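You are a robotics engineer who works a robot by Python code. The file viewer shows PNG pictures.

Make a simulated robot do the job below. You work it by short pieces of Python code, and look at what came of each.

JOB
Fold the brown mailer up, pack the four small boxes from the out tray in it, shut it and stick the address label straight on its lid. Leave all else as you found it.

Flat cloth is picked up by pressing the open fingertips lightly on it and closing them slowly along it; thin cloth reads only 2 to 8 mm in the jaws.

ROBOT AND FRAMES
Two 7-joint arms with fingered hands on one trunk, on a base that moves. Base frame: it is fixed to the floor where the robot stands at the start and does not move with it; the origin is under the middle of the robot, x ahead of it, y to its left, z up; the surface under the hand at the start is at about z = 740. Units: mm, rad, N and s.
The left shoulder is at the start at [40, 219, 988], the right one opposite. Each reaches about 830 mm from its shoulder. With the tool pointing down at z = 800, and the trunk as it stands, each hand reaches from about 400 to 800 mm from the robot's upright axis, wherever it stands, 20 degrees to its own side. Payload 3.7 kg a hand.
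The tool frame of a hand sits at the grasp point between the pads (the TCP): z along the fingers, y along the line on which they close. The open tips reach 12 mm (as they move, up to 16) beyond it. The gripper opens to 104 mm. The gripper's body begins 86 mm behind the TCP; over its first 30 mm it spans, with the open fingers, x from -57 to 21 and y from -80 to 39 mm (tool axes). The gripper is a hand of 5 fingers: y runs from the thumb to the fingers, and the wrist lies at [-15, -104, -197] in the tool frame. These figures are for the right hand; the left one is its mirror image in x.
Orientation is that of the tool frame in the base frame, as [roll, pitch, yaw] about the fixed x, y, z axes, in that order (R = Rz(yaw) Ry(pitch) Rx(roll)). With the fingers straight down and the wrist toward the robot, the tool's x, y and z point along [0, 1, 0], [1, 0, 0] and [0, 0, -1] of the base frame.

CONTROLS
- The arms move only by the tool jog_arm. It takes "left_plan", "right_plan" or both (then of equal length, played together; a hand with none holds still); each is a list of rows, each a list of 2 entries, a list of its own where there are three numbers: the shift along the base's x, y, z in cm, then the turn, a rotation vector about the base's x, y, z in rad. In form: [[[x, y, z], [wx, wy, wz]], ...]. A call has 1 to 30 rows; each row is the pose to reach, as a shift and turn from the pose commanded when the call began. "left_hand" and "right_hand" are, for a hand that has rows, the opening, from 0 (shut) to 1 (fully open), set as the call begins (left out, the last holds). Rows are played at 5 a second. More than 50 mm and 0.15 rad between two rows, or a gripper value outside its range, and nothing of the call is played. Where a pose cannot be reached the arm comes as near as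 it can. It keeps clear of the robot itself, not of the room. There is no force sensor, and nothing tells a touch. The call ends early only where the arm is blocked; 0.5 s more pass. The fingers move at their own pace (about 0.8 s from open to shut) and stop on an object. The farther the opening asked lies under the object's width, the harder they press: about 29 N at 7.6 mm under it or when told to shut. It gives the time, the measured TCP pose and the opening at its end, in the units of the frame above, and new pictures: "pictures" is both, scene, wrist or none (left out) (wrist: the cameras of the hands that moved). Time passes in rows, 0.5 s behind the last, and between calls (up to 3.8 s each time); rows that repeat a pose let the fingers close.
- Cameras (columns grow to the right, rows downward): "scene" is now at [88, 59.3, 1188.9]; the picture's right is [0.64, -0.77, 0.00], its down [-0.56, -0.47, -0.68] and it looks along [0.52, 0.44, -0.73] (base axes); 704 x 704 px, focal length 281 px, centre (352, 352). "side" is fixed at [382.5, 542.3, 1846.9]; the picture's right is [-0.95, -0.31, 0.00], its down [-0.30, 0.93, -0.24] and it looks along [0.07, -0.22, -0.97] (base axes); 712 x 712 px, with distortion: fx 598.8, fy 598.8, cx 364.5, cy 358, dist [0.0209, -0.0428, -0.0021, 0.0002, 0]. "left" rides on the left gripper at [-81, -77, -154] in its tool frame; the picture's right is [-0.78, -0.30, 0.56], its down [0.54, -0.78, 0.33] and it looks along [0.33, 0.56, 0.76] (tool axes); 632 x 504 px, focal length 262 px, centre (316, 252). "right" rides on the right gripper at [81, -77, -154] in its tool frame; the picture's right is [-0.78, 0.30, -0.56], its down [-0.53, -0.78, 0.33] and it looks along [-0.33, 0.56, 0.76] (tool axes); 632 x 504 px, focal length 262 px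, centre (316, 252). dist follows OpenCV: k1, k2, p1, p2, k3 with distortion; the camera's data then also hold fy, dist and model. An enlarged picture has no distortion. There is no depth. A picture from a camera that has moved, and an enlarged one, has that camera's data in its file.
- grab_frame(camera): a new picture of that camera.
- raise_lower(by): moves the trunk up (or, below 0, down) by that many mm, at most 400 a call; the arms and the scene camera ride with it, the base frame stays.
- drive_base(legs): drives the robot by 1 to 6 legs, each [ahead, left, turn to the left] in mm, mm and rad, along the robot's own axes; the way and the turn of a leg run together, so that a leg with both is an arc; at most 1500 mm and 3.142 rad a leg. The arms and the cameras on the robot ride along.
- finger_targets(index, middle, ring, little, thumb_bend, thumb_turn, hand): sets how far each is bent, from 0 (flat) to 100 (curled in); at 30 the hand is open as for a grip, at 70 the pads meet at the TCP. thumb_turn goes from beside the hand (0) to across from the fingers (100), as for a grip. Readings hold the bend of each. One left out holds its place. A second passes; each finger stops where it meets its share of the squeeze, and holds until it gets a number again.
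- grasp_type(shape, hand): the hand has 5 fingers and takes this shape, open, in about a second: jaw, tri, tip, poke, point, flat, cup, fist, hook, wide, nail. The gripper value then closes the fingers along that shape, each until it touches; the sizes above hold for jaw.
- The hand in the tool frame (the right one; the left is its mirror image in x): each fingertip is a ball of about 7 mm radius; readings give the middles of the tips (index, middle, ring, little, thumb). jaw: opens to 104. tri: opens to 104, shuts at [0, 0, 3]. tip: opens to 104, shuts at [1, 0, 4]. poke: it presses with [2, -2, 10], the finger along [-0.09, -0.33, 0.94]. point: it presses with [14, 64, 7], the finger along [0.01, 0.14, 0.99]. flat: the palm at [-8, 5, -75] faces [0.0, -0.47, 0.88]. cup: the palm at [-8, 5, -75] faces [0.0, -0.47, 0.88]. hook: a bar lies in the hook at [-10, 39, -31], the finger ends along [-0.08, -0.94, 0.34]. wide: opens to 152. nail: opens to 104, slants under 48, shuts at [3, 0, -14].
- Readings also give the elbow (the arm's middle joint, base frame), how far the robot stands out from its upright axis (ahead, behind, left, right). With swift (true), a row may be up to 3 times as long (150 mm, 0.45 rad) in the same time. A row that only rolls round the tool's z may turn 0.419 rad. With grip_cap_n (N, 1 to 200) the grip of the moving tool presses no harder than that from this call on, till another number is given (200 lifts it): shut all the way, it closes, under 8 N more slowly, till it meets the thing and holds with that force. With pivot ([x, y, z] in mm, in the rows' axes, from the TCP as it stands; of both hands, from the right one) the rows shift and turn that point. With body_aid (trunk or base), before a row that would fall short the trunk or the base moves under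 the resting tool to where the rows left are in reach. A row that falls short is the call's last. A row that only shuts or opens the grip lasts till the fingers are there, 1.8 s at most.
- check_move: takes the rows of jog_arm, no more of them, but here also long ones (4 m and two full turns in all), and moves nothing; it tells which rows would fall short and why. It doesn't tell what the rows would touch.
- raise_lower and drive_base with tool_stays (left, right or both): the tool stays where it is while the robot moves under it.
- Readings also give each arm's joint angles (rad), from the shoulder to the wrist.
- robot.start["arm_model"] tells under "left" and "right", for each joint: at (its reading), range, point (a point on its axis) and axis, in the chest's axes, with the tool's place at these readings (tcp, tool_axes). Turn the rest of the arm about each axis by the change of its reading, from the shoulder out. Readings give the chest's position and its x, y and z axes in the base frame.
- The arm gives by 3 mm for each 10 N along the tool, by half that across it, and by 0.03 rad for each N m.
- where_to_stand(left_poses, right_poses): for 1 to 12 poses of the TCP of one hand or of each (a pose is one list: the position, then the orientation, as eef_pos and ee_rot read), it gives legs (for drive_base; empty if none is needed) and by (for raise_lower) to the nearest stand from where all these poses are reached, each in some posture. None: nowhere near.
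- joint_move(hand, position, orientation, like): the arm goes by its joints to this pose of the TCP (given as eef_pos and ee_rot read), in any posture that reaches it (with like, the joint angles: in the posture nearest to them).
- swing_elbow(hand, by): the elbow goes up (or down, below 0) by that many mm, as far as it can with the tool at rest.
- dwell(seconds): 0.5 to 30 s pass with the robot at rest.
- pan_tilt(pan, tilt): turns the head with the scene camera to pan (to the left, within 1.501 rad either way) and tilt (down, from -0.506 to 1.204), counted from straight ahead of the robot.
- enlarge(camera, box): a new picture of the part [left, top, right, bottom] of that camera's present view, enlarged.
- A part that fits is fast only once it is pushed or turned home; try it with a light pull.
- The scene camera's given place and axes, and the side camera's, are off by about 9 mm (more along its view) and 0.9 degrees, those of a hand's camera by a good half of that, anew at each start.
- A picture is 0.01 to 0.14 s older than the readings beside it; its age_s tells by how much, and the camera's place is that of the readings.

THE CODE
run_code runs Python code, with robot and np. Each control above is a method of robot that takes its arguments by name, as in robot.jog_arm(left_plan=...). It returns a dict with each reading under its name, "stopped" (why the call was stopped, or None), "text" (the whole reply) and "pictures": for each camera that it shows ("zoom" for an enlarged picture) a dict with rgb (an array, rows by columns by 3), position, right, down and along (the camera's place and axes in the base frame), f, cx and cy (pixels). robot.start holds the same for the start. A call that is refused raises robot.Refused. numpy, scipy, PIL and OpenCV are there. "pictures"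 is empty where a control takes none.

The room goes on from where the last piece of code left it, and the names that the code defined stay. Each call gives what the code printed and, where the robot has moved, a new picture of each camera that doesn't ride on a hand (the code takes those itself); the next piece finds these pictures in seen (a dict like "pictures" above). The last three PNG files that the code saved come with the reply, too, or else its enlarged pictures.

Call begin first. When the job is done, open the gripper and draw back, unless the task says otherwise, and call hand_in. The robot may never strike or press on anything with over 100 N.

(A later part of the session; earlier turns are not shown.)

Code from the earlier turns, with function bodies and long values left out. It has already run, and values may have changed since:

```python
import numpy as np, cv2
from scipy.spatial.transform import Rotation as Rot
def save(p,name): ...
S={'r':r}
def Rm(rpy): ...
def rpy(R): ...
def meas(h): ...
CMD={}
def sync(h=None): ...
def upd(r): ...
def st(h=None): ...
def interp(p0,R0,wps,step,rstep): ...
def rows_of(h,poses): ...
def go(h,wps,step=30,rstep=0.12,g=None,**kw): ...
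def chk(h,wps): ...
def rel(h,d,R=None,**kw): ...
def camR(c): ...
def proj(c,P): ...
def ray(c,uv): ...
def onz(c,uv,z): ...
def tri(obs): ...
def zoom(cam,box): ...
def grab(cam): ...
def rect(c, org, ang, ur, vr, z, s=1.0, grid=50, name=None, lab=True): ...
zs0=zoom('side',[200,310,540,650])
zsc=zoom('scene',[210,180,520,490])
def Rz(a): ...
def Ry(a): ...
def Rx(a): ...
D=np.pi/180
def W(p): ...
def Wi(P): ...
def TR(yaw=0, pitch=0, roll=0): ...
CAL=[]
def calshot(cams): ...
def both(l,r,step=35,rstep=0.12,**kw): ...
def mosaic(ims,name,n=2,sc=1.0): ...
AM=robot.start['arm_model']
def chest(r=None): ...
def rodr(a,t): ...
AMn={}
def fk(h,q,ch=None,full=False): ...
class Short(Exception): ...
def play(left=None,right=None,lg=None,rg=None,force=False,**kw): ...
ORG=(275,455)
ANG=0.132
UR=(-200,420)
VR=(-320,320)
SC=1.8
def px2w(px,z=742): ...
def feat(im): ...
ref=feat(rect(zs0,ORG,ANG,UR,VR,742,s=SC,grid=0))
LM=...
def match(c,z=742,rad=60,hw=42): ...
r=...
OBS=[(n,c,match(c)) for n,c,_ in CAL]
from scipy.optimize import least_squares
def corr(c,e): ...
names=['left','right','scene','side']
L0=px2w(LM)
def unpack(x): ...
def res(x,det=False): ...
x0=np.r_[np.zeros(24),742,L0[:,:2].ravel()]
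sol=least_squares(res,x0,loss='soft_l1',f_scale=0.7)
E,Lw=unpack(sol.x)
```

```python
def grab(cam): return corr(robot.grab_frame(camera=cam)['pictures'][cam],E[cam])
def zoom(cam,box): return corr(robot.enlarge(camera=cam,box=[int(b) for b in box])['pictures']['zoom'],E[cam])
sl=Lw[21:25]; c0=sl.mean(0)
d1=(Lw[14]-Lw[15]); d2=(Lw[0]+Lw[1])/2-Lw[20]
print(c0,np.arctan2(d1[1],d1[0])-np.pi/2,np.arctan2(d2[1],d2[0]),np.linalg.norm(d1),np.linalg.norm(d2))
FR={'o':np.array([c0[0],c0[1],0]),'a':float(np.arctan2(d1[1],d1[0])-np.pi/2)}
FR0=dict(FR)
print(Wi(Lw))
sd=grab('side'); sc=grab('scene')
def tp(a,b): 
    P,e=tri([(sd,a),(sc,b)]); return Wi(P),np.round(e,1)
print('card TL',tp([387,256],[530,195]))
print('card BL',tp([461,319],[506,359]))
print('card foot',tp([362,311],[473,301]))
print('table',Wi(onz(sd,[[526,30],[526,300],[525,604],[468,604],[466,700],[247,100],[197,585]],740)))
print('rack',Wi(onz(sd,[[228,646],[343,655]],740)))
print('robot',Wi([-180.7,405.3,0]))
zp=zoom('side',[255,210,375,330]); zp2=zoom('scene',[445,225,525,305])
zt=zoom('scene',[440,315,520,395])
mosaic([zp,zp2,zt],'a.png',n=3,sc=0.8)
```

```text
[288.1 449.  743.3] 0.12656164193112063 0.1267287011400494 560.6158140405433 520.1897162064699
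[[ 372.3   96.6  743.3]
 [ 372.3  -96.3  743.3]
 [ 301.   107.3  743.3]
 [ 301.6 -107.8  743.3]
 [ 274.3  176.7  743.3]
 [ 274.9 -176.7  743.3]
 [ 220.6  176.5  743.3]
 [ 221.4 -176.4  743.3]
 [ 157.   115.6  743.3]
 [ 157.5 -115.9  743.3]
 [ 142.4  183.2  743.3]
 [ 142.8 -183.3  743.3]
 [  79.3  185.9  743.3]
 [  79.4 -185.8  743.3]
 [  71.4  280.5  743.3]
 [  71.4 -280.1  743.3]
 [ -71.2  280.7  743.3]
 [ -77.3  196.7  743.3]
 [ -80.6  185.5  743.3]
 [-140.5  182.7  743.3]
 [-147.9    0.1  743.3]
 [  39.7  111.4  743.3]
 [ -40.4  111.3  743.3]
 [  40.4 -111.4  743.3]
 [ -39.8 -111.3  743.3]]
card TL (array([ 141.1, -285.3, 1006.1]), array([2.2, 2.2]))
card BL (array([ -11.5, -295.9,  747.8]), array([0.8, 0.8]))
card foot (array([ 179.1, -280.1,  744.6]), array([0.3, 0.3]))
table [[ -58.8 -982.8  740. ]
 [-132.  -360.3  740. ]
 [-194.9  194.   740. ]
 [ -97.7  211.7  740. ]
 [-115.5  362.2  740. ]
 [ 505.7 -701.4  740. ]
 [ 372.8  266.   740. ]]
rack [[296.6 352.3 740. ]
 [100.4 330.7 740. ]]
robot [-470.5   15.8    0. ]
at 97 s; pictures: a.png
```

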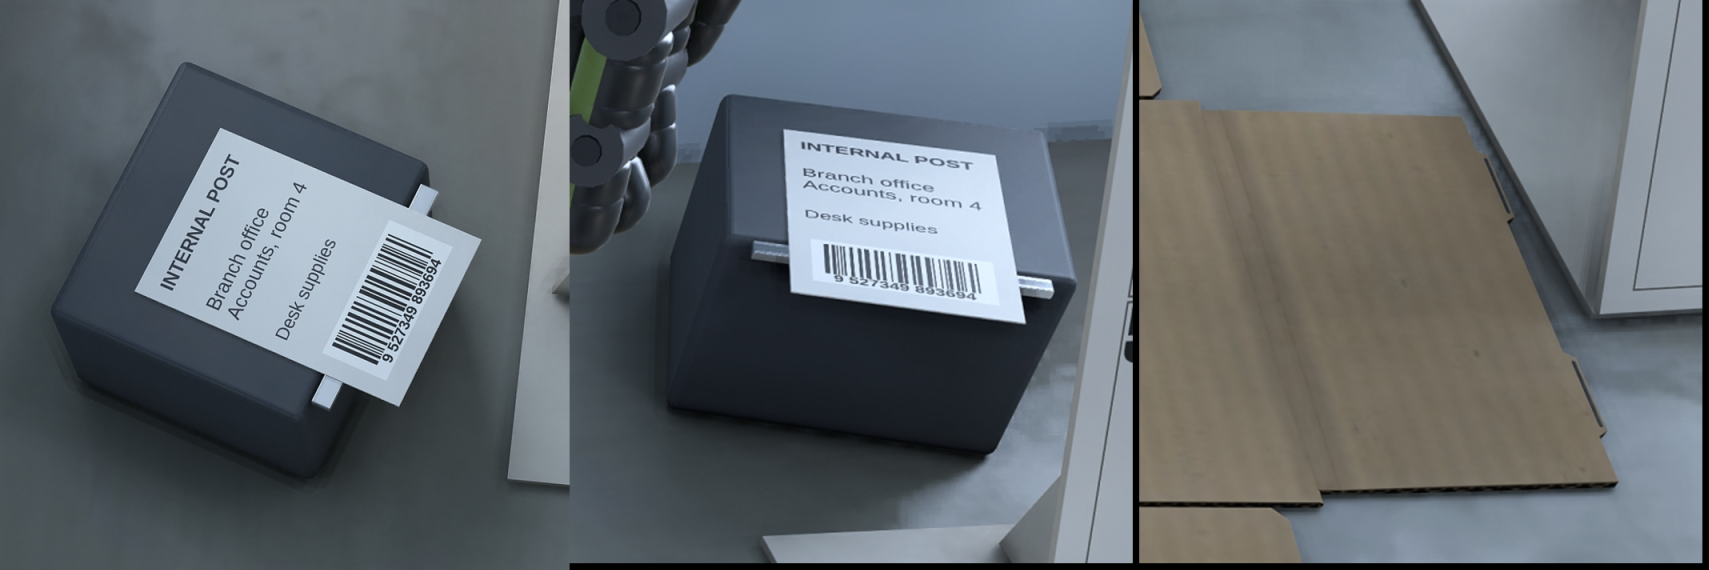

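```python
def ik(h,p,R,q0,ch=None,it=60,center=0.0):
    m=AMn[h]; q=np.array(q0,float); lo,hi=m['rng'][:,0]+0.03,m['rng'][:,1]-0.03; mid=(lo+hi)/2
    for k in range(it):
        pc,Rc,pts,axs=fk(h,q,ch,True)
        e=np.r_[(p-pc)/300,Rot.from_matrix(R@Rc.T).as_rotvec()]
        J=np.r_[np.cross(axs,pc-pts).T/300,axs.T]
        Jp=J.T@np.linalg.inv(J@J.T+1e-3*np.eye(6))
        dq=Jp@e
        if center and k<it-8:
            g=-((q-mid)/((hi-lo)/2))**5*center
            dq+=(np.eye(7)-Jp@J)@g
        elif np.linalg.norm(e)<1e-4: break
        s=np.abs(dq).max()
        if s>0.4: dq*=0.4/s
        q=np.clip(q+dq,lo,hi)
    pc,Rc,pts,_=fk(h,q,ch,True)
    return q,np.linalg.norm(p-pc)+300*np.linalg.norm(Rot.from_matrix(R@Rc.T).as_rotvec()),pts
def margin(h,q):
    m=AMn[h]; return float(np.minimum(q-m['rng'][:,0],m['rng'][:,1]-q).min())
def iks(h,p,R,ch=None,n=30,seed=0):
    rs=np.random.RandomState(seed); m=AMn[h]; out=[]
    for i in range(n):
        q,e,pts=ik(h,p,R,rs.uniform(m['rng'][:,0],m['rng'][:,1])*0.8,ch,center=0.4)
        if e<1 and not any(np.abs(q-o[1]).max()<0.5 for o in out): out.append((margin(h,q),q,pts[3]))
    return sorted(out,key=lambda o:-o[0])
cp,cR=chest(); ch2=(cp+[0,0,150],cR)
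for h,s in [('left',1),('right',-1)]:
    for pos,yaw,pit in [([-20,100,800],20,0),([-20,100,800],80,0)]:
        print(h,yaw,pit)
        for mg,q,el in iks(h,W([pos[0],pos[1]*s,pos[2]]),TR(-s*yaw,pit),ch2): print('  ',round(mg,2),np.round(q,2).tolist(),Wi(el))
```

```text
left 20 0
   0.5 [0.78, 0.63, -1.12, 2.02, 0.5, -1.31, 0.84] [-241.3  410.6  956.3]
   0.31 [1.27, 0.7, -1.71, 2.02, -2.55, 1.08, -1.91] [-190.4  425.6 1061. ]
left 80 0
   0.82 [0.85, 0.64, -1.02, 1.7, 1.37, -1.14, -0.6] [-229.2  413.3  972.7]
   0.44 [1.28, 0.73, -1.63, 1.69, -1.48, 0.77, 2.56] [-194.6  433.2 1067.5]
right 20 0
   0.46 [0.71, 0.74, -1.04, 2.06, 0.53, -1.27, 0.79] [-257.9 -401.9  958.5]
   0.32 [1.21, 0.82, -1.65, 2.06, -2.54, 1.06, -2.0] [-211.  -420.1 1056. ]
right 80 0
   0.79 [0.8, 0.73, -0.96, 1.72, 1.42, -1.15, -0.67] [-240.8 -401.3  975.6]
   0.52 [1.23, 0.83, -1.56, 1.72, -1.46, 0.81, 2.48] [-210.7 -421.9 1061.7]
at 97 s; pictures: none, as the robot has not moved
```

```python
r=upd(robot.raise_lower(by=170)); sync(); st()
def jm(h,p,R,like):
    r=upd(robot.joint_move(hand=h,position=[float(a) for a in p],orientation=[float(a) for a in rpy(R)],like=[float(a) for a in like]))
    pre=r['text'].split('time_s')[0].strip()
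    if pre or r['stopped']: print('NOTE',pre,r['stopped'])
    CMD[h]=(np.array(p,float),R); return r
QN=[0.78,0.63,-1.12,2.02,0.5,-1.31,0.84]
for h,s in [('right',-1),('left',1)]:
    p=W([-20,220*s,1180]); R=TR(-10*s,45)
    q,e,pts=ik(h,p,R,QN,center=0.4); print(h,np.round(q,2).tolist(),e,Wi(pts[3]))
    try:
        jm(h,p,R,q)
    except robot.Refused as ex: print('refused',ex)
    st(h)
```

```text
left pos [ 231.5  605.6 1174.8] err [0. 0. 0.] rerr [0.0, 0.0, 0.0] w 103.7 q [-0.766, 2.524, 1.134, 1.504, 2.384, -1.398, -0.157] elb [-5.0, 825.7, 1342.1]
right pos [ 260.9  284.7 1176. ] err [0. 0. 0.] rerr [0.0, 0.0, 0.0] w 101.6 q [1.742, 0.703, -0.998, 1.59, -1.311, 1.922, -3.004] elb [158.2, 39.2, 1210.8]
right [1.07, 1.39, -0.59, 2.48, 0.73, -1.08, 1.08] 20.704117275011967 [-356.  -512.7 1137.9]
refused it found no way there; nothing moved
right pos [ 260.9  284.7 1176. ] err [0. 0. 0.] rerr [0.0, 0.0, 0.0] w 101.6 q [1.742, 0.703, -0.998, 1.59, -1.311, 1.922, -3.004] elb [158.2, 39.2, 1210.8]
left [1.3, 1.24, -0.82, 2.48, 0.66, -1.22, 1.14] 30.638853131505158 [-315.4  531.1 1139. ]
left pos [ 241.6  666.5 1181.3] err [1.1 1.7 1.3] rerr [-0.003, 0.005, 0.003] w 103.7 q [1.73, 1.292, -1.325, 2.522, 0.606, -1.133, 1.293] elb [-110.4, 940.8, 1187.6]
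at 105 s; pictures: scene, side
```

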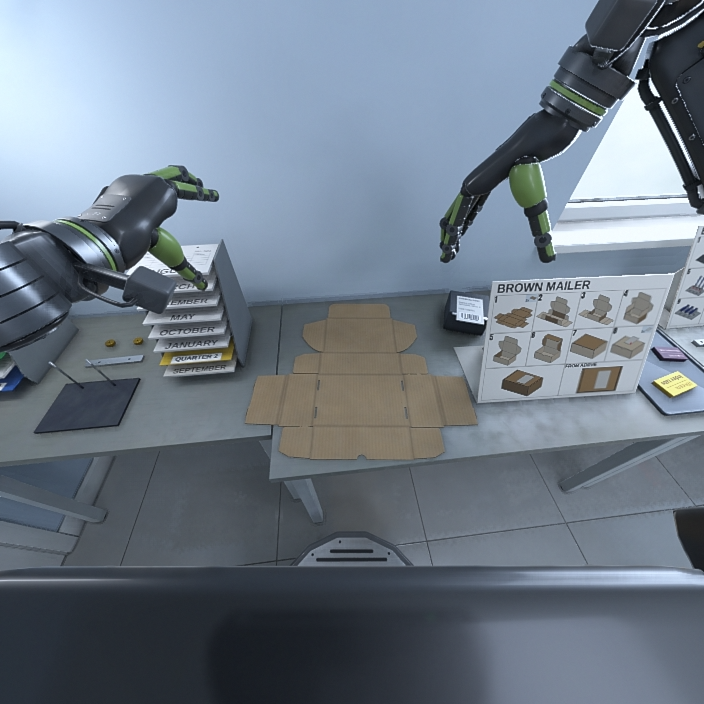

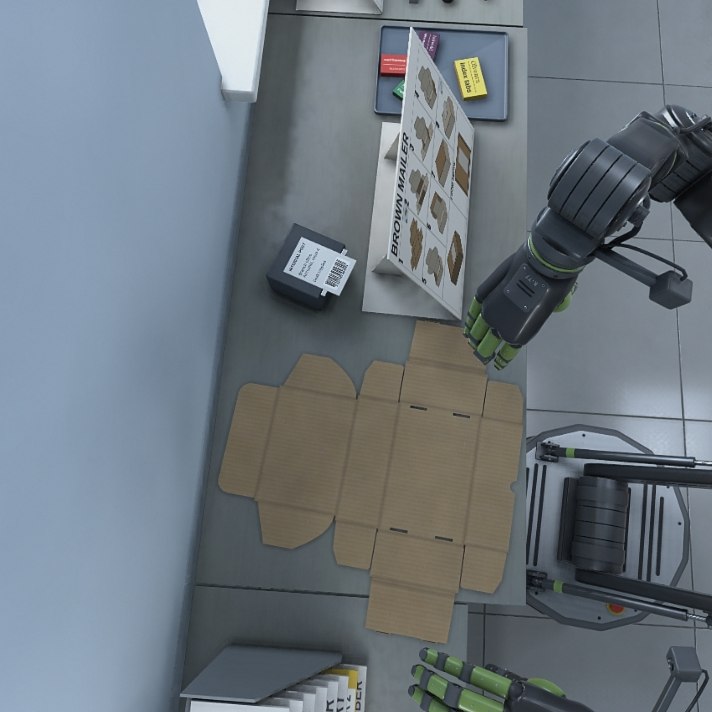

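```python
h='right'
p=W([80,-150,1200]); R=TR(15,30)
q,e,pts=ik(h,p,R,QN,center=0.4); print(h,np.round(q,2).tolist(),e,Wi(pts[3]))
try: jm(h,p,R,q)
except robot.Refused as ex: print('refused',ex)
st()
```

```text
right [1.66, 0.94, -1.12, 2.0, 0.98, -1.2, 0.85] 0.03038904268782082 [-224.5 -444.3 1188.5]
left pos [ 241.6  666.1 1181.4] err [1.1 1.3 1.4] rerr [-0.003, 0.005, 0.003] w 103.7 q [1.819, 1.288, -1.379, 2.508, 0.646, -1.129, 1.29] elb [-110.4, 940.6, 1185.5]
right pos [ 385.3  310.8 1200.3] err [-1.1  0.5  0.3] rerr [0.0, 0.007, 0.002] w 101.6 q [1.765, 0.953, -1.229, 1.977, 1.033, -1.162, 0.86] elb [112.9, -23.6, 1199.2]
at 111 s; pictures: scene, side
```

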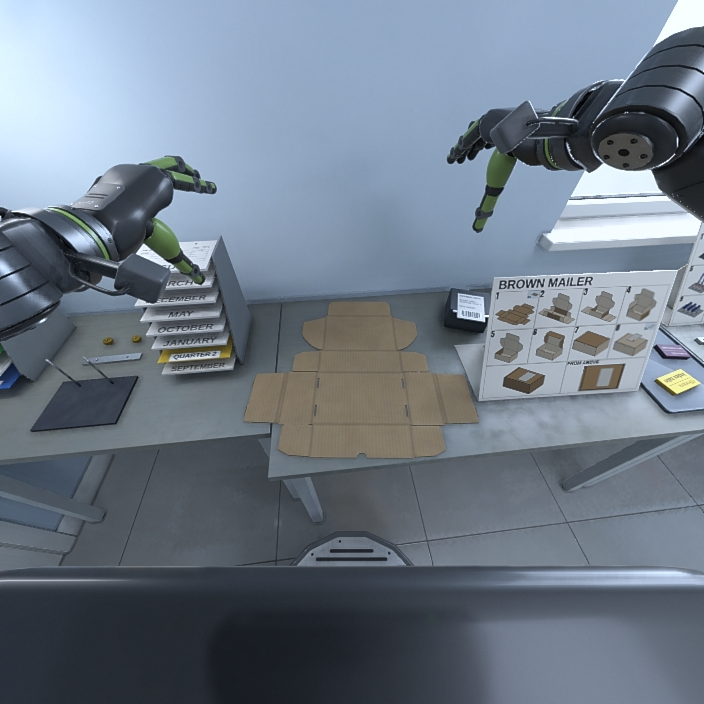

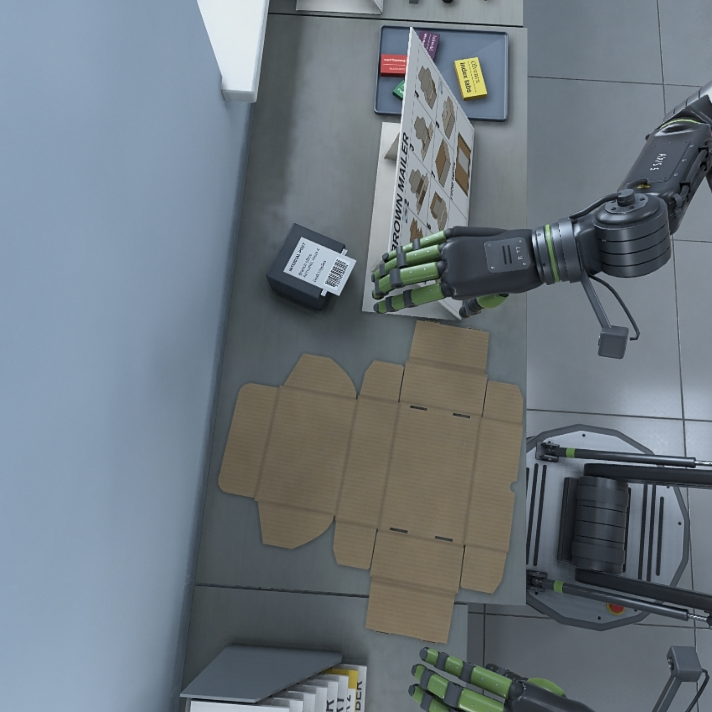

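```python
def Rcols(x=None,y=None,z=None):
    n=lambda a:np.array(a,float)/np.linalg.norm(a)
    if x is None: z=n(z); y=n(np.array(y)-np.dot(y,z)*z); x=np.cross(y,z)
    elif y is None: z=n(z); x=n(np.array(x)-np.dot(x,z)*z); y=np.cross(z,x)
    else: y=n(y); x=n(np.array(x)-np.dot(x,y)*y); z=np.cross(x,y)
    return Rz(FR['a'])@np.array([x,y,z]).T
Rup=Rcols(x=[0,0,1],z=[0.5,0.866,0])
go('right',[(W([80,-50,1150]),TR(15,40)),(W([105,90,1050]),Rup)],step=35); upd(robot.dwell(seconds=0.5)); st('right')
def toolview(h,cam='side',x0=0,s=2.2):
    p,R=meas(h); c0=grab(cam); uv=proj(c0,p+R@np.array([0,0,-70]))[0]; hw=int(c0['f']*190/np.linalg.norm(p-c0['position']))
    c=zoom(cam,[uv[0]-hw,uv[1]-hw,uv[0]+hw,uv[1]+hw])
    yy=-130+np.arange(int(260*s))/s; zz=-210+np.arange(int(240*s))/s
    P=p+x0*R[:,0]+yy[None,:,None]*R[:,1]+zz[:,None,None]*R[:,2]
    m=proj(c,P.reshape(-1,3)).reshape(len(zz),len(yy),2).astype(np.float32)
    im=cv2.remap(np.ascontiguousarray(c['rgb']),m[...,0]-.5,m[...,1]-.5,cv2.INTER_CUBIC)
    im=(255*(im/255.)**0.7).astype(np.uint8); ov=im.copy()
    for y in range(-120,130,20):
        X=int((y+130)*s); cv2.line(ov,(X,0),(X,im.shape[0]),(0,255,255),1); cv2.putText(im,str(y),(X-8,10),0,0.35,(255,255,0),1)
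    for z in range(-200,30,20):
        Y=int((z+210)*s); cv2.line(ov,(0,Y),(im.shape[1],Y),(0,255,255),1); cv2.putText(im,str(z),(0,Y),0,0.35,(255,255,0),1)
    im=cv2.addWeighted(im,.75,ov,.25,0)
    for t in S['r'][h+'_fingertips']: cv2.circle(im,(int((t[1]+130)*s),int((t[2]+210)*s)),int(7*s),(255,0,0),1)
    return im
def hold(h,g,n=5,**kw): return play(**{h:[CMD[h]]*n,('lg' if h=='left' else 'rg'):g},**kw)
def shape(h,s):
    robot.grasp_type(shape=s,hand=h); return upd(robot.dwell(seconds=1.0))
def fing(h,wait=1.0,**kw):
    r=upd(robot.finger_targets(hand=h,**kw))
    if wait: r=upd(robot.dwell(seconds=wait))
    return r
ims=[]
ims.append(toolview('right'))
hold('right',0.0); ims.append(toolview('right')); print(S['r']['right_fingertips'])
shape('right','flat'); ims.append(toolview('right')); print(S['r']['right_fingertips'])
shape('right','poke'); ims.append(toolview('right')); print(S['r']['right_fingertips'])
mosaic(ims,'a.png'); ims=[]
shape('right','nail'); hold('right',0.45); ims.append(toolview('right')); print(S['r']['right_fingertips'],S['r']['right_grip_width'])
hold('right',0.2); ims.append(toolview('right')); print(S['r']['right_fingertips'],S['r']['right_grip_width'])
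shape('right','hook'); ims.append(toolview('right')); print(S['r']['right_fingertips'])
shape('right','wide'); ims.append(toolview('right')); print(S['r']['right_fingertips'])
mosaic(ims,'b.png')
```

```text
right pos [ 379.2  553.6 1049.4] err [-1.7  2.  -0.6] rerr [-0.005, 0.0, 0.001] w 101.6 q [0.724, 0.283, -0.953, 1.838, -0.349, -0.819, 2.562] elb [107.6, 154.1, 934.3]
[[6.7, 2.9, 4.3], [-9.5, 1.8, 3.4], [-27.6, 3.9, 1.5], [-42.5, 5.0, -11.6], [-0.5, 0.3, 0.4]]
[[11.8, 96.1, -25.5], [-11.5, 106.5, -19.1], [-32.4, 95.0, -20.0], [-53.9, 72.2, -33.4], [41.2, 56.7, -47.2]]
[[2.2, 1.8, 3.1], [-8.9, -3.7, -47.0], [-24.5, -7.4, -55.1], [-37.4, -9.2, -62.4], [5.7, -3.4, -41.3]]
[[1.1, 30.7, -14.3], [-8.9, -3.7, -47.0], [-24.5, -7.4, -55.1], [-35.3, -8.2, -62.8], [0.6, -31.6, -13.9]] 44.9
[[3.3, 16.7, -13.1], [-8.9, -3.7, -47.0], [-24.8, -7.6, -55.9], [-35.3, -8.2, -62.8], [2.8, -18.0, -16.0]] 20.2
[[8.2, 33.0, -17.8], [-9.6, 37.1, -9.7], [-28.1, 30.1, -15.8], [-46.9, 21.9, -28.9], [48.9, 48.1, -41.5]]
[[5.7, 81.4, -13.3], [-11.8, 83.2, -12.6], [-28.0, 83.1, -17.0], [-46.0, 78.3, -37.6], [0.3, -84.2, -16.0]]
at 135 s; pictures: scene, side, a.png, b.png
```

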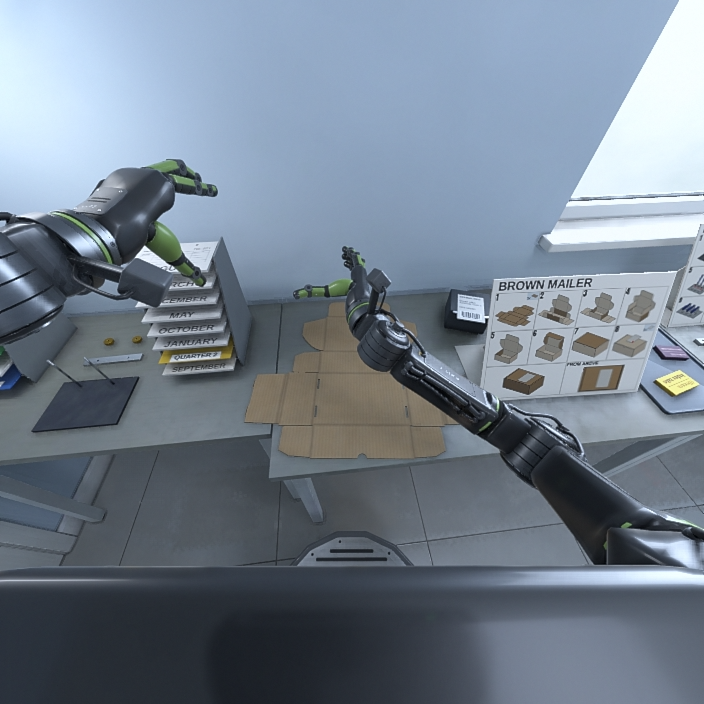

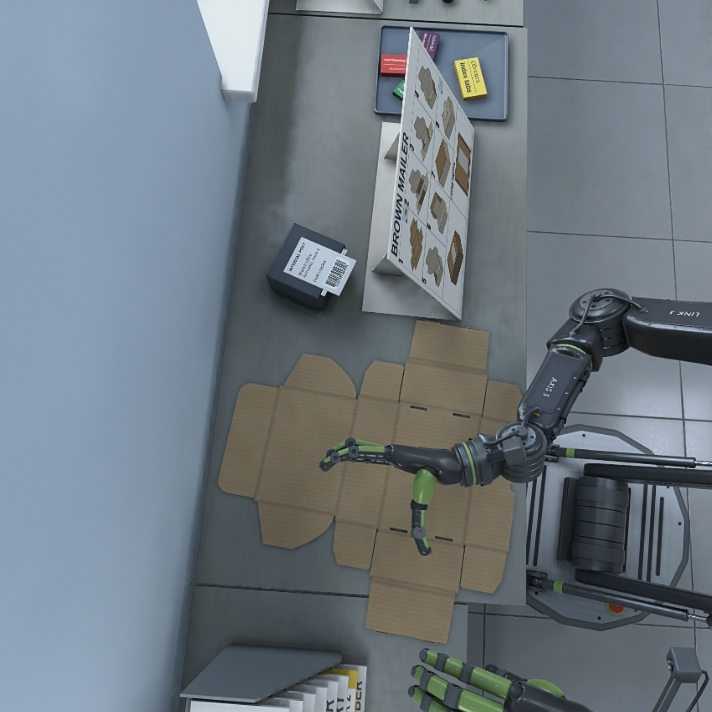

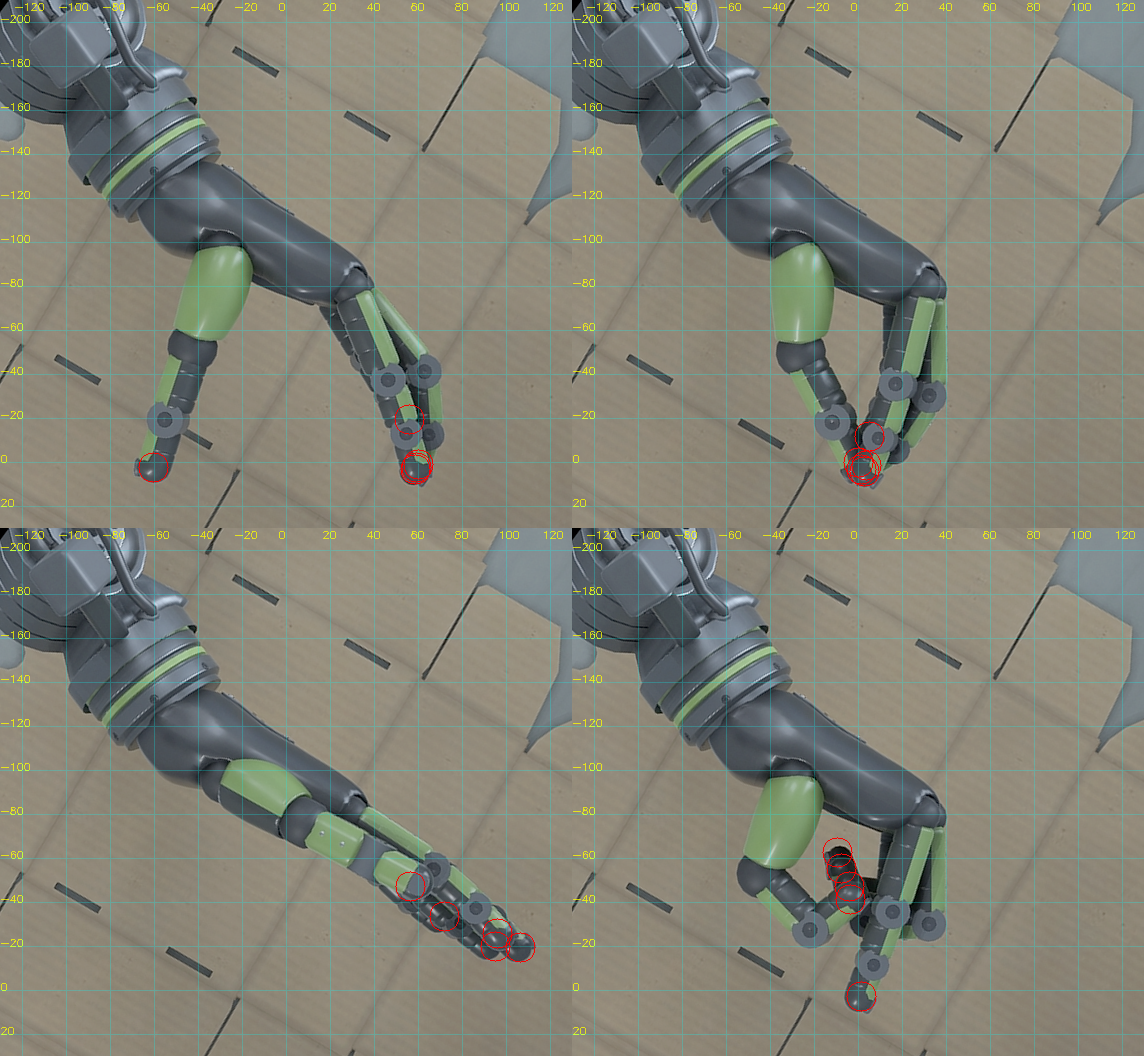

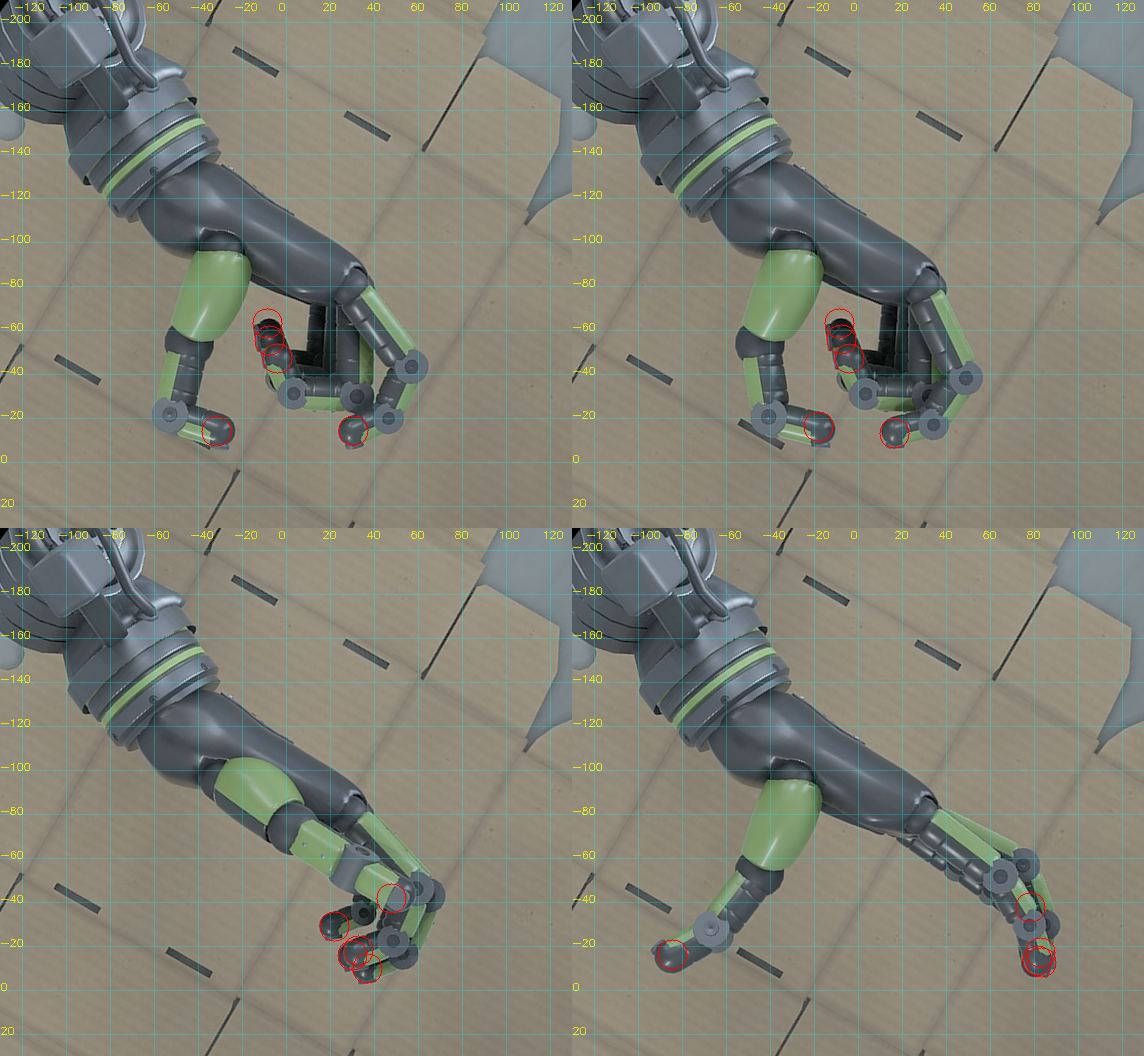

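```python
shape('right','jaw')
go('right',[(W([80,-50,1100]),TR(15,40)),(W([0,-150,1080]),TR(25,10))],step=35)
go('left',[(W([0,180,1080]),TR(-25,10))],step=35); st()
r=upd(robot.pan_tilt(pan=1.5,tilt=0.75)); a=r['pictures']['scene']
r=upd(robot.pan_tilt(pan=-1.5,tilt=0.75)); b=r['pictures']['scene']
mosaic([a,b],'a.png')
for c in (a,b):
    uv=proj(c,[[-750,y,0] for y in (-100,100,300,500,700,900)]); print(uv.round(0).tolist())
r=upd(robot.pan_tilt(pan=0,tilt=0.9))
```

```text
left pos [ 266.3  626.2 1082.4] err [ 0.9 -1.4  2.4] rerr [0.001, 0.008, -0.005] w 103.7 q [1.789, 1.028, -1.471, 2.133, 1.288, -1.124, 0.761] elb [-30.8, 914.4, 1204.4]
right pos [ 306.8  299.2 1079.6] err [-0.2 -1.  -0.4] rerr [0.003, 0.001, 0.0] w 97.4 q [1.663, 1.082, -1.323, 2.162, 1.267, -1.176, 0.73] elb [89.1, -48.8, 1181.4]
[[19.0, 1097.0], [97.0, 877.0], [147.0, 736.0], [182.0, 638.0], [208.0, 566.0], [227.0, 510.0]]
[[519.0, 550.0], [532.0, 616.0], [548.0, 703.0], [571.0, 826.0], [605.0, 1010.0], [662.0, 1316.0]]
at 151 s; pictures: scene, side, a.png
```

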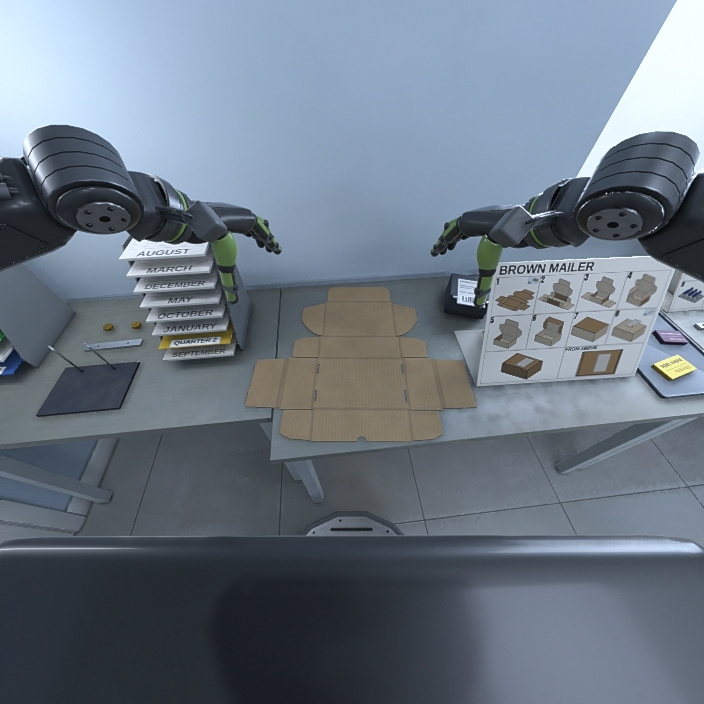

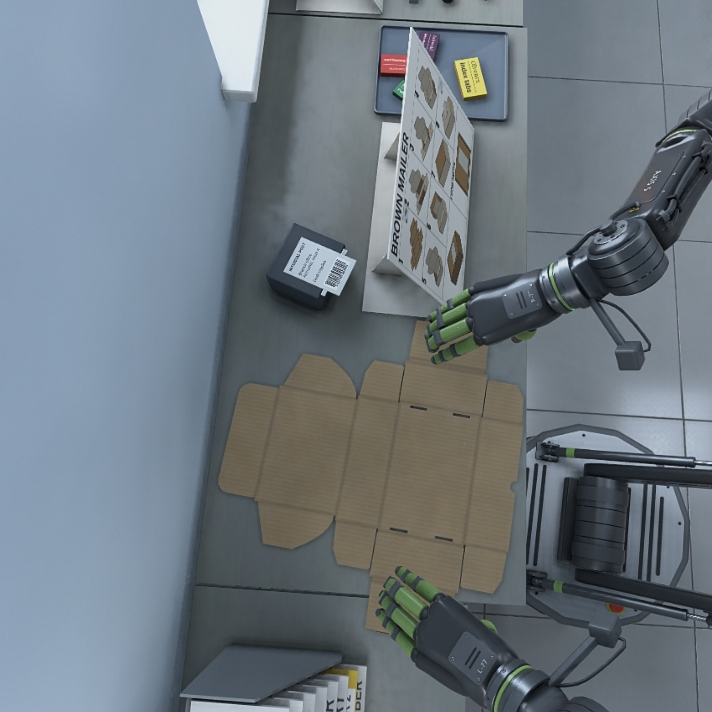

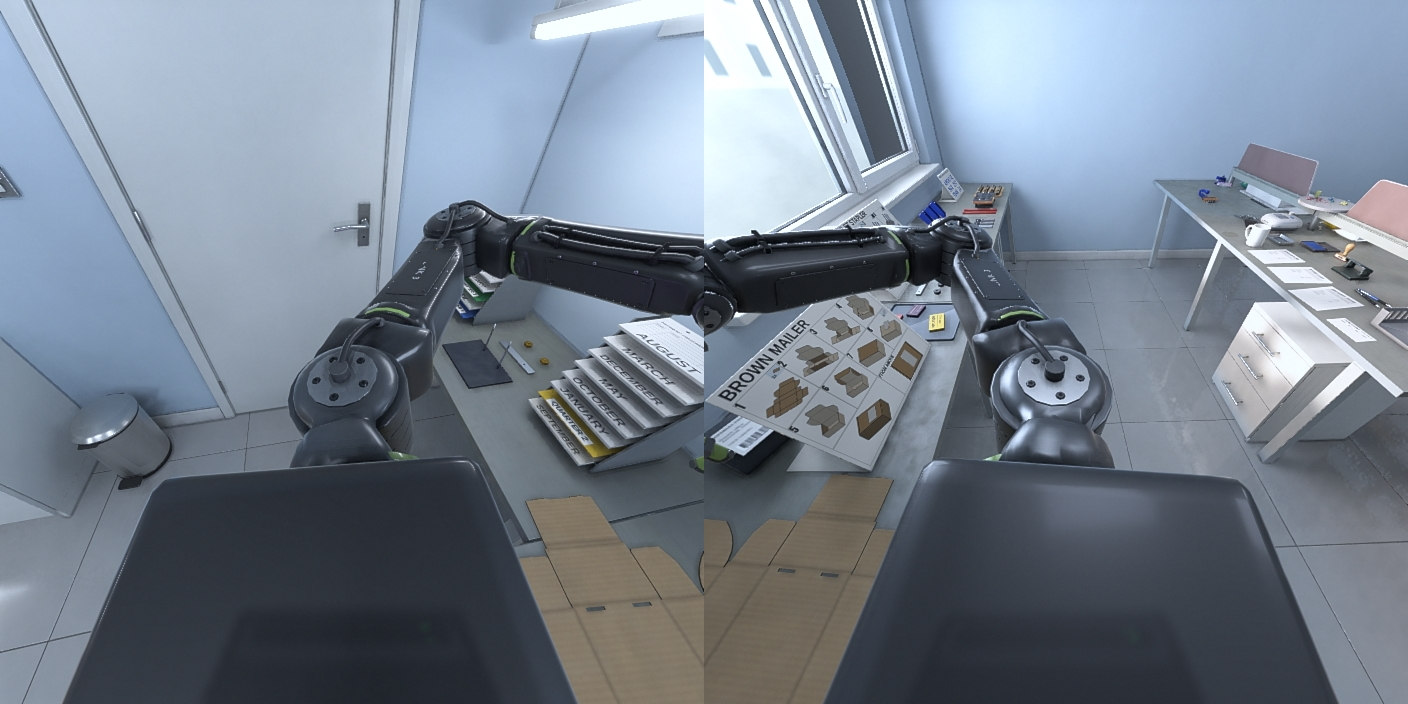

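```python
r=upd(robot.drive_base(legs=[[-110,-10,-0.008]])); sync(); print(r['robot x, y, heading'],Wi(r['chest position']))
ZB=741.8  # mid-plane of the board
def mir(P): return [(u,-v) for u,v in P]
PAN={}
def addp(n,par,hp,ax,poly): PAN[n]=dict(par=par,hp=np.array([hp[0],hp[1],0.]),ax=np.array([ax[0],ax[1],0.]),poly=np.array([(u,v,0.) for u,v in poly]))
addp('base',None,(0,0),(1,0),[(-76.7,-117.8),(76.7,-117.8),(76.7,117.8),(-76.7,117.8)])
addp('f','base',(-76.7,0),(0,1),[(-76.7,-114.7),(-76.7,114.7),(-155,114.7),(-155,10.5),(-146,6),(-146,-6),(-155,-10.5),(-155,-114.7)])
addp('b','base',(76.7,0),(0,-1),[(76.7,-114.7),(76.7,114.7),(155.2,114.7),(155.2,-114.7)])
addp('lid','b',(155.2,0),(0,-1),[(155.2,-107),(155.2,107),(304,107),(304,-107)])
addp('t','lid',(304,0),(0,-1),[(304,-101.7),(304,101.7),(358,101.7),(371,96),(376.5,83),(376.5,-83),(371,-96),(358,-101.7)])
for s,k in [(1,'l'),(-1,'r')]:
    m=lambda P:[(u,v*s) for u,v in P]
    addp('ef'+k,'f',(0,114.7*s),(s,0),m([(-80,114.7),(-80,186.5),(-137.5,186.5),(-149.5,161),(-153,114.7)]))
    addp('eb'+k,'b',(0,114.7*s),(s,0),m([(80,114.7),(80,186.5),(137.5,186.5),(149.5,161),(153,114.7)]))
    addp('w'+k,'lid',(0,107*s),(s,0),m([(157.5,107),(159,117),(164,128),(175,141),(192,156),(220.5,176.5),(274,176.5),(297,107)]))
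    addp('s'+k,'base',(0,117.8*s),(s,0),m([(-77.5,117.8),(77.5,117.8),(77.5,197),(-77.5,197)]))
    addp('r'+k,'s'+k,(0,197*s),(s,0),m([(-74,197),(74,197),(74,203),(-74,203)]))
    addp('i'+k,'r'+k,(0,203*s),(s,0),m([(-74,203),(74,203),(71.3,280.5),(55,280.5),(53,283),(27,283),(25,280.5),(-25,280.5),(-27,283),(-53,283),(-55,280.5),(-71.3,280.5)]))
A={k:0. for k in PAN}
def ptf(n,A):
    p=PAN[n]
    if p['par'] is None: return np.eye(3),np.array([0,0,ZB])
    R,t=ptf(p['par'],A); Ri=rodr(p['ax'],A[n]*D)
    return R@Ri,t+R@(p['hp']-Ri@p['hp'])
def ppt(n,uvw,A_=None):
    R,t=ptf(n,A_ or A); q=np.array(uvw,float)
    return q@R.T+t
def polys(A): return {n:ppt(n,PAN[n]['poly'],A) for n in PAN}
def overlay(c,A_=None,only=None,pts=None,gam=0.8):
    im=(255*(c['rgb']/255.)**gam).astype(np.uint8).copy()
    for n,P in polys(A_ or A).items():
        if only is not None and n not in only: continue
        Q=W(P); 
        if ((Q-c['position'])@c['along']).min()<20: continue
        uv=proj(c,Q); cv2.polylines(im,[np.round((uv-0.5)*8).astype(np.int32)],True,(0,255,0),1,cv2.LINE_AA,3)
    if pts is not None:
        for uv in proj(c,W(pts)): cv2.circle(im,(int(uv[0]),int(uv[1])),4,(255,0,0),1)
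    return im
def zat(cam,p,half):
    c=grab(cam); P=W(p); uv=proj(c,P)[0]; hw=c['f']*half/((P-c['position'])@c['along']); H,Wd=c['rgb'].shape[:2]
    hw=min(hw,min(H,Wd)/2-1); x=np.clip(uv[0],hw,Wd-hw); y=np.clip(uv[1],hw,H-hw)
    return zoom(cam,[x-hw,y-hw,x+hw,y+hw])
def tips(h):
    p,R=meas(h); return Wi(p+np.array(S['r'][h+'_fingertips'])@R.T)
a=zat('scene',[80,0,760],330); b=zat('side',[80,0,760],330)
mosaic([overlay(a),overlay(b)],'a.png')
```

```text
[-287.5, 384.6, 0.127] [-578.4    8.  1159.7]
at 154 s; pictures: scene, side, a.png
```

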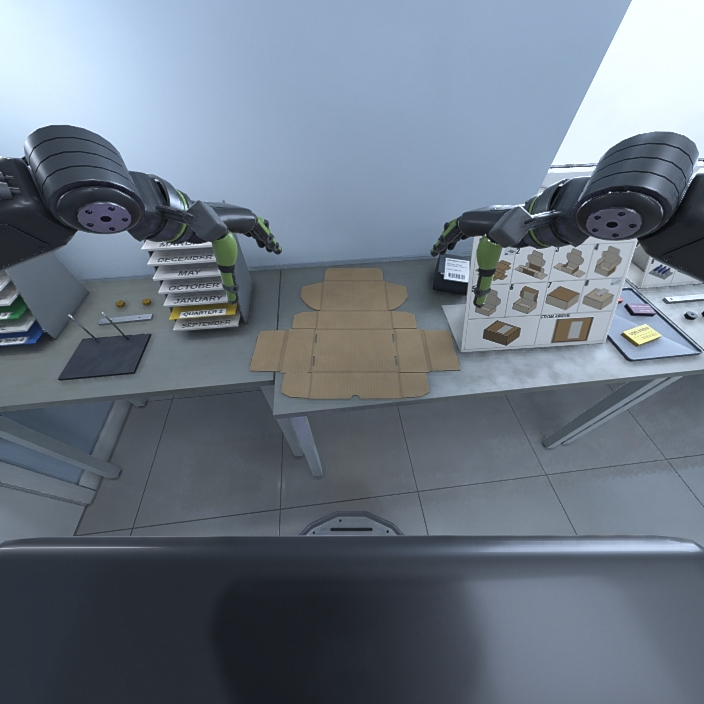

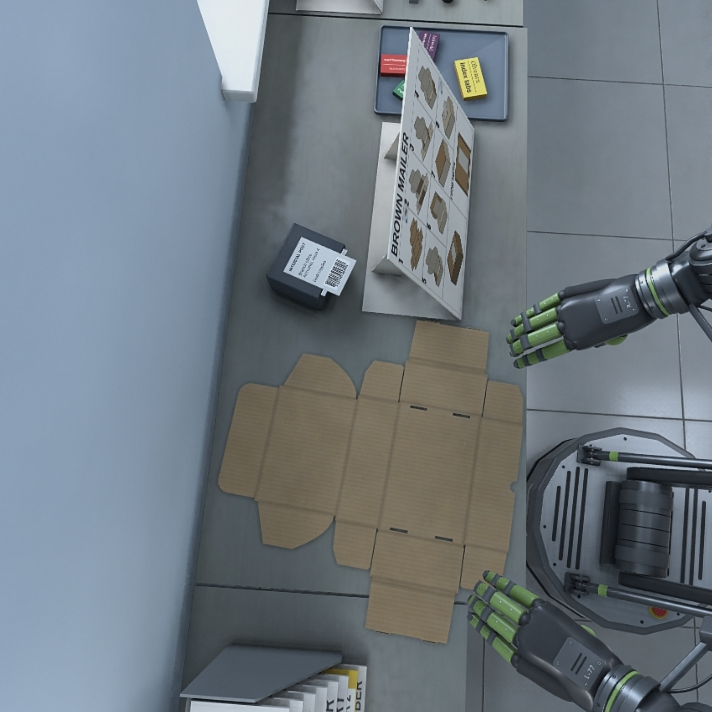

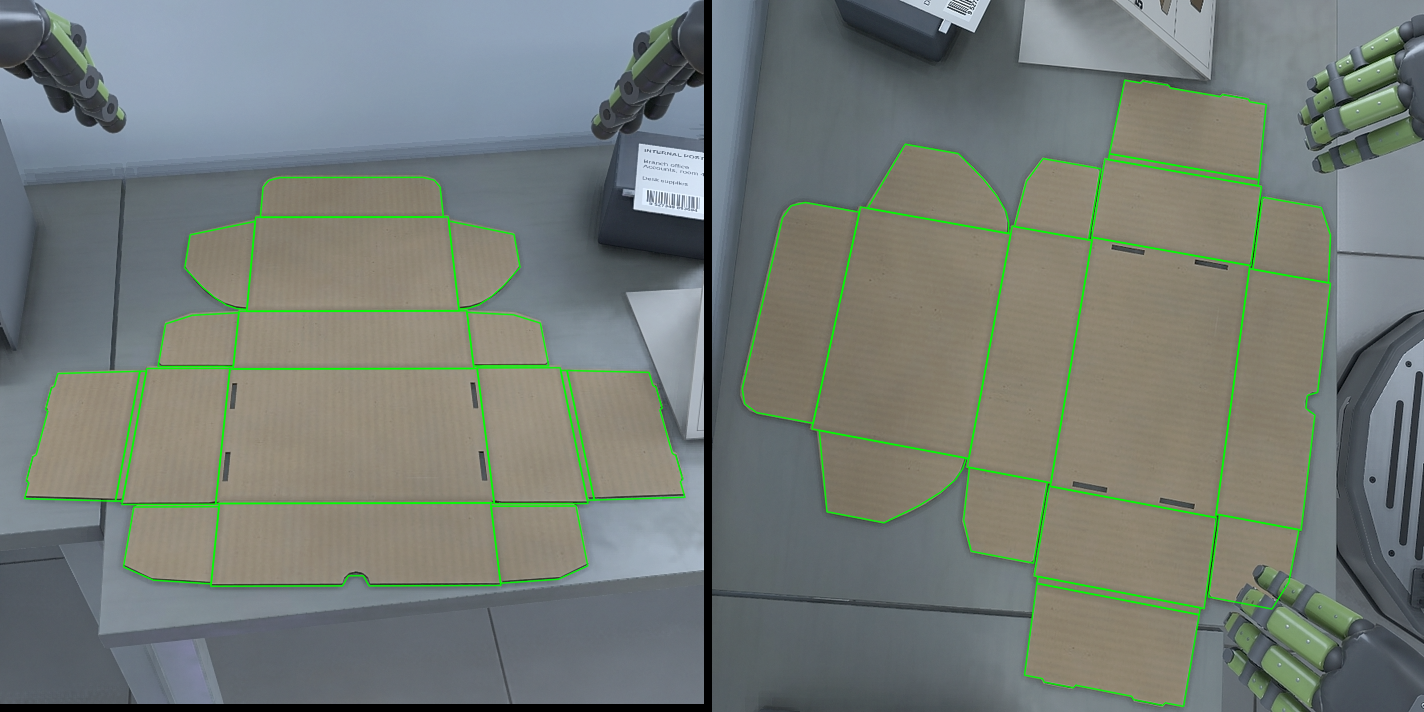

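```python
def err(h): return (meas(h)[0]-CMD[h][0])@Rz(FR['a'])
def fix(h,n=1):
    # bring the measured pose onto the wanted one (free air only)
    want=CMD[h]
    for i in range(n):
        sync(h); play(**{h:[want,want]})
    return err(h)
go('left',[(W([10,20,900]),TR(-40)),(W([10,0,775]),TR(-40))],step=30); print(fix('left')); st('left')
for z in [762,758,756,754.5,753,751.5]:
    go('left',(W([10,0,z]),None)); print(z,err('left'),tips('left')[:,2],S['r']['left_bend'])
```

```text
[ 0.5 -1.1  0.5]
left pos [298.6 449.3 775.5] err [ 0.6 -1.   0.5] rerr [0.001, 0.001, 0.001] w 103.7 q [1.265, 0.265, -1.702, 1.162, 1.126, -0.648, 0.398] elb [10.1, 709.7, 1066.0]
762 [-1.7 -1.7 -0.3] [758.3 757.6 761.7 781.3 760.3] [30.0, 30.0, 30.0, 30.0, 30.0, 97.0]
758 [-0.3  0.   0.7] [755.3 754.6 758.7 778.3 757.3] [30.0, 30.0, 30.0, 30.0, 30.0, 97.0]
756 [-0.7  0.3  1. ] [753.6 752.9 757.  776.6 755.6] [30.0, 30.0, 30.0, 30.0, 30.0, 97.0]
754.5 [-2.6  0.5  1.9] [753.  752.3 756.4 776.  755. ] [30.0, 30.0, 30.0, 30.0, 30.0, 97.0]
753 [-1.1 -0.4  1.7] [751.3 750.6 754.7 774.3 753.3] [30.0, 30.0, 30.0, 30.0, 30.0, 97.0]
751.5 [-0.8  0.4  3.2] [751.4 750.7 754.8 774.4 753.2] [30.0, 30.0, 30.0, 30.0, 30.0, 97.0]
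at 164 s; pictures: scene, side
```

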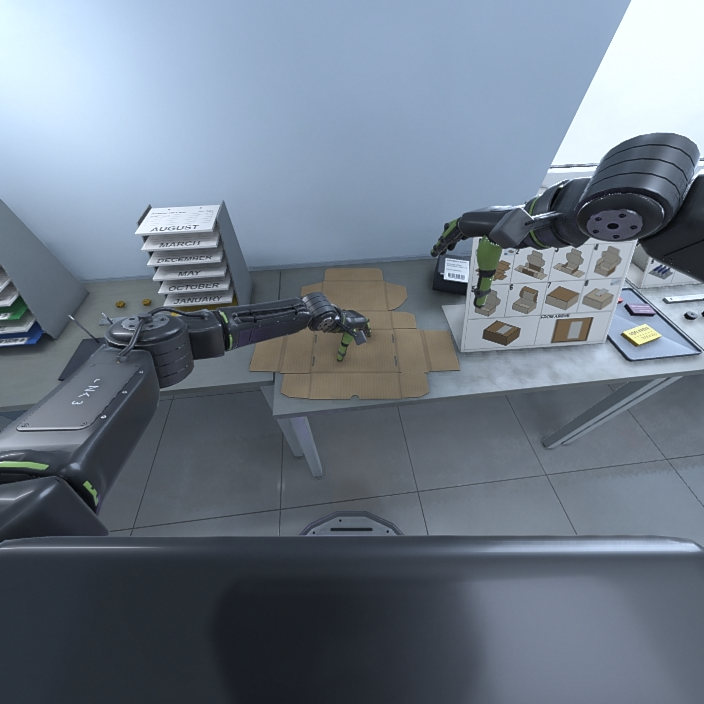

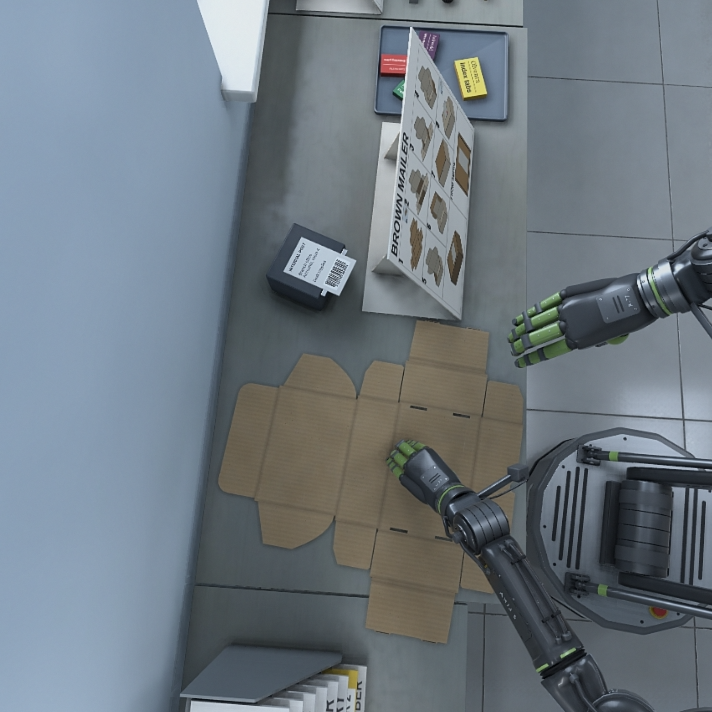

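```python
go('left',(W([10,0,750]),TR(-40,1.3))); print(err('left'),tips('left')[:,2])
go('left',(W([-20,0,750]),None),step=8); print(err('left'),tips('left'))
b=zat('side',[60,0,760],330)
rect(b,FR['o'],FR['a'],(-260,400),(-320,320),743.3,s=1.3,grid=50,name='a.png');
```

```text
[ 0.  -0.   3.1] [751.7 750.8 755.2 774.7 749.3]
[-1.   1.1  2.3] [[ 19.8 -40.  750.4]
 [ 30.9 -28.2 749.8]
 [ 42.6 -16.5 754. ]
 [ 50.1  -1.2 773.5]
 [-66.6  39.  748. ]]
at 168 s; pictures: scene, side, a.png
```

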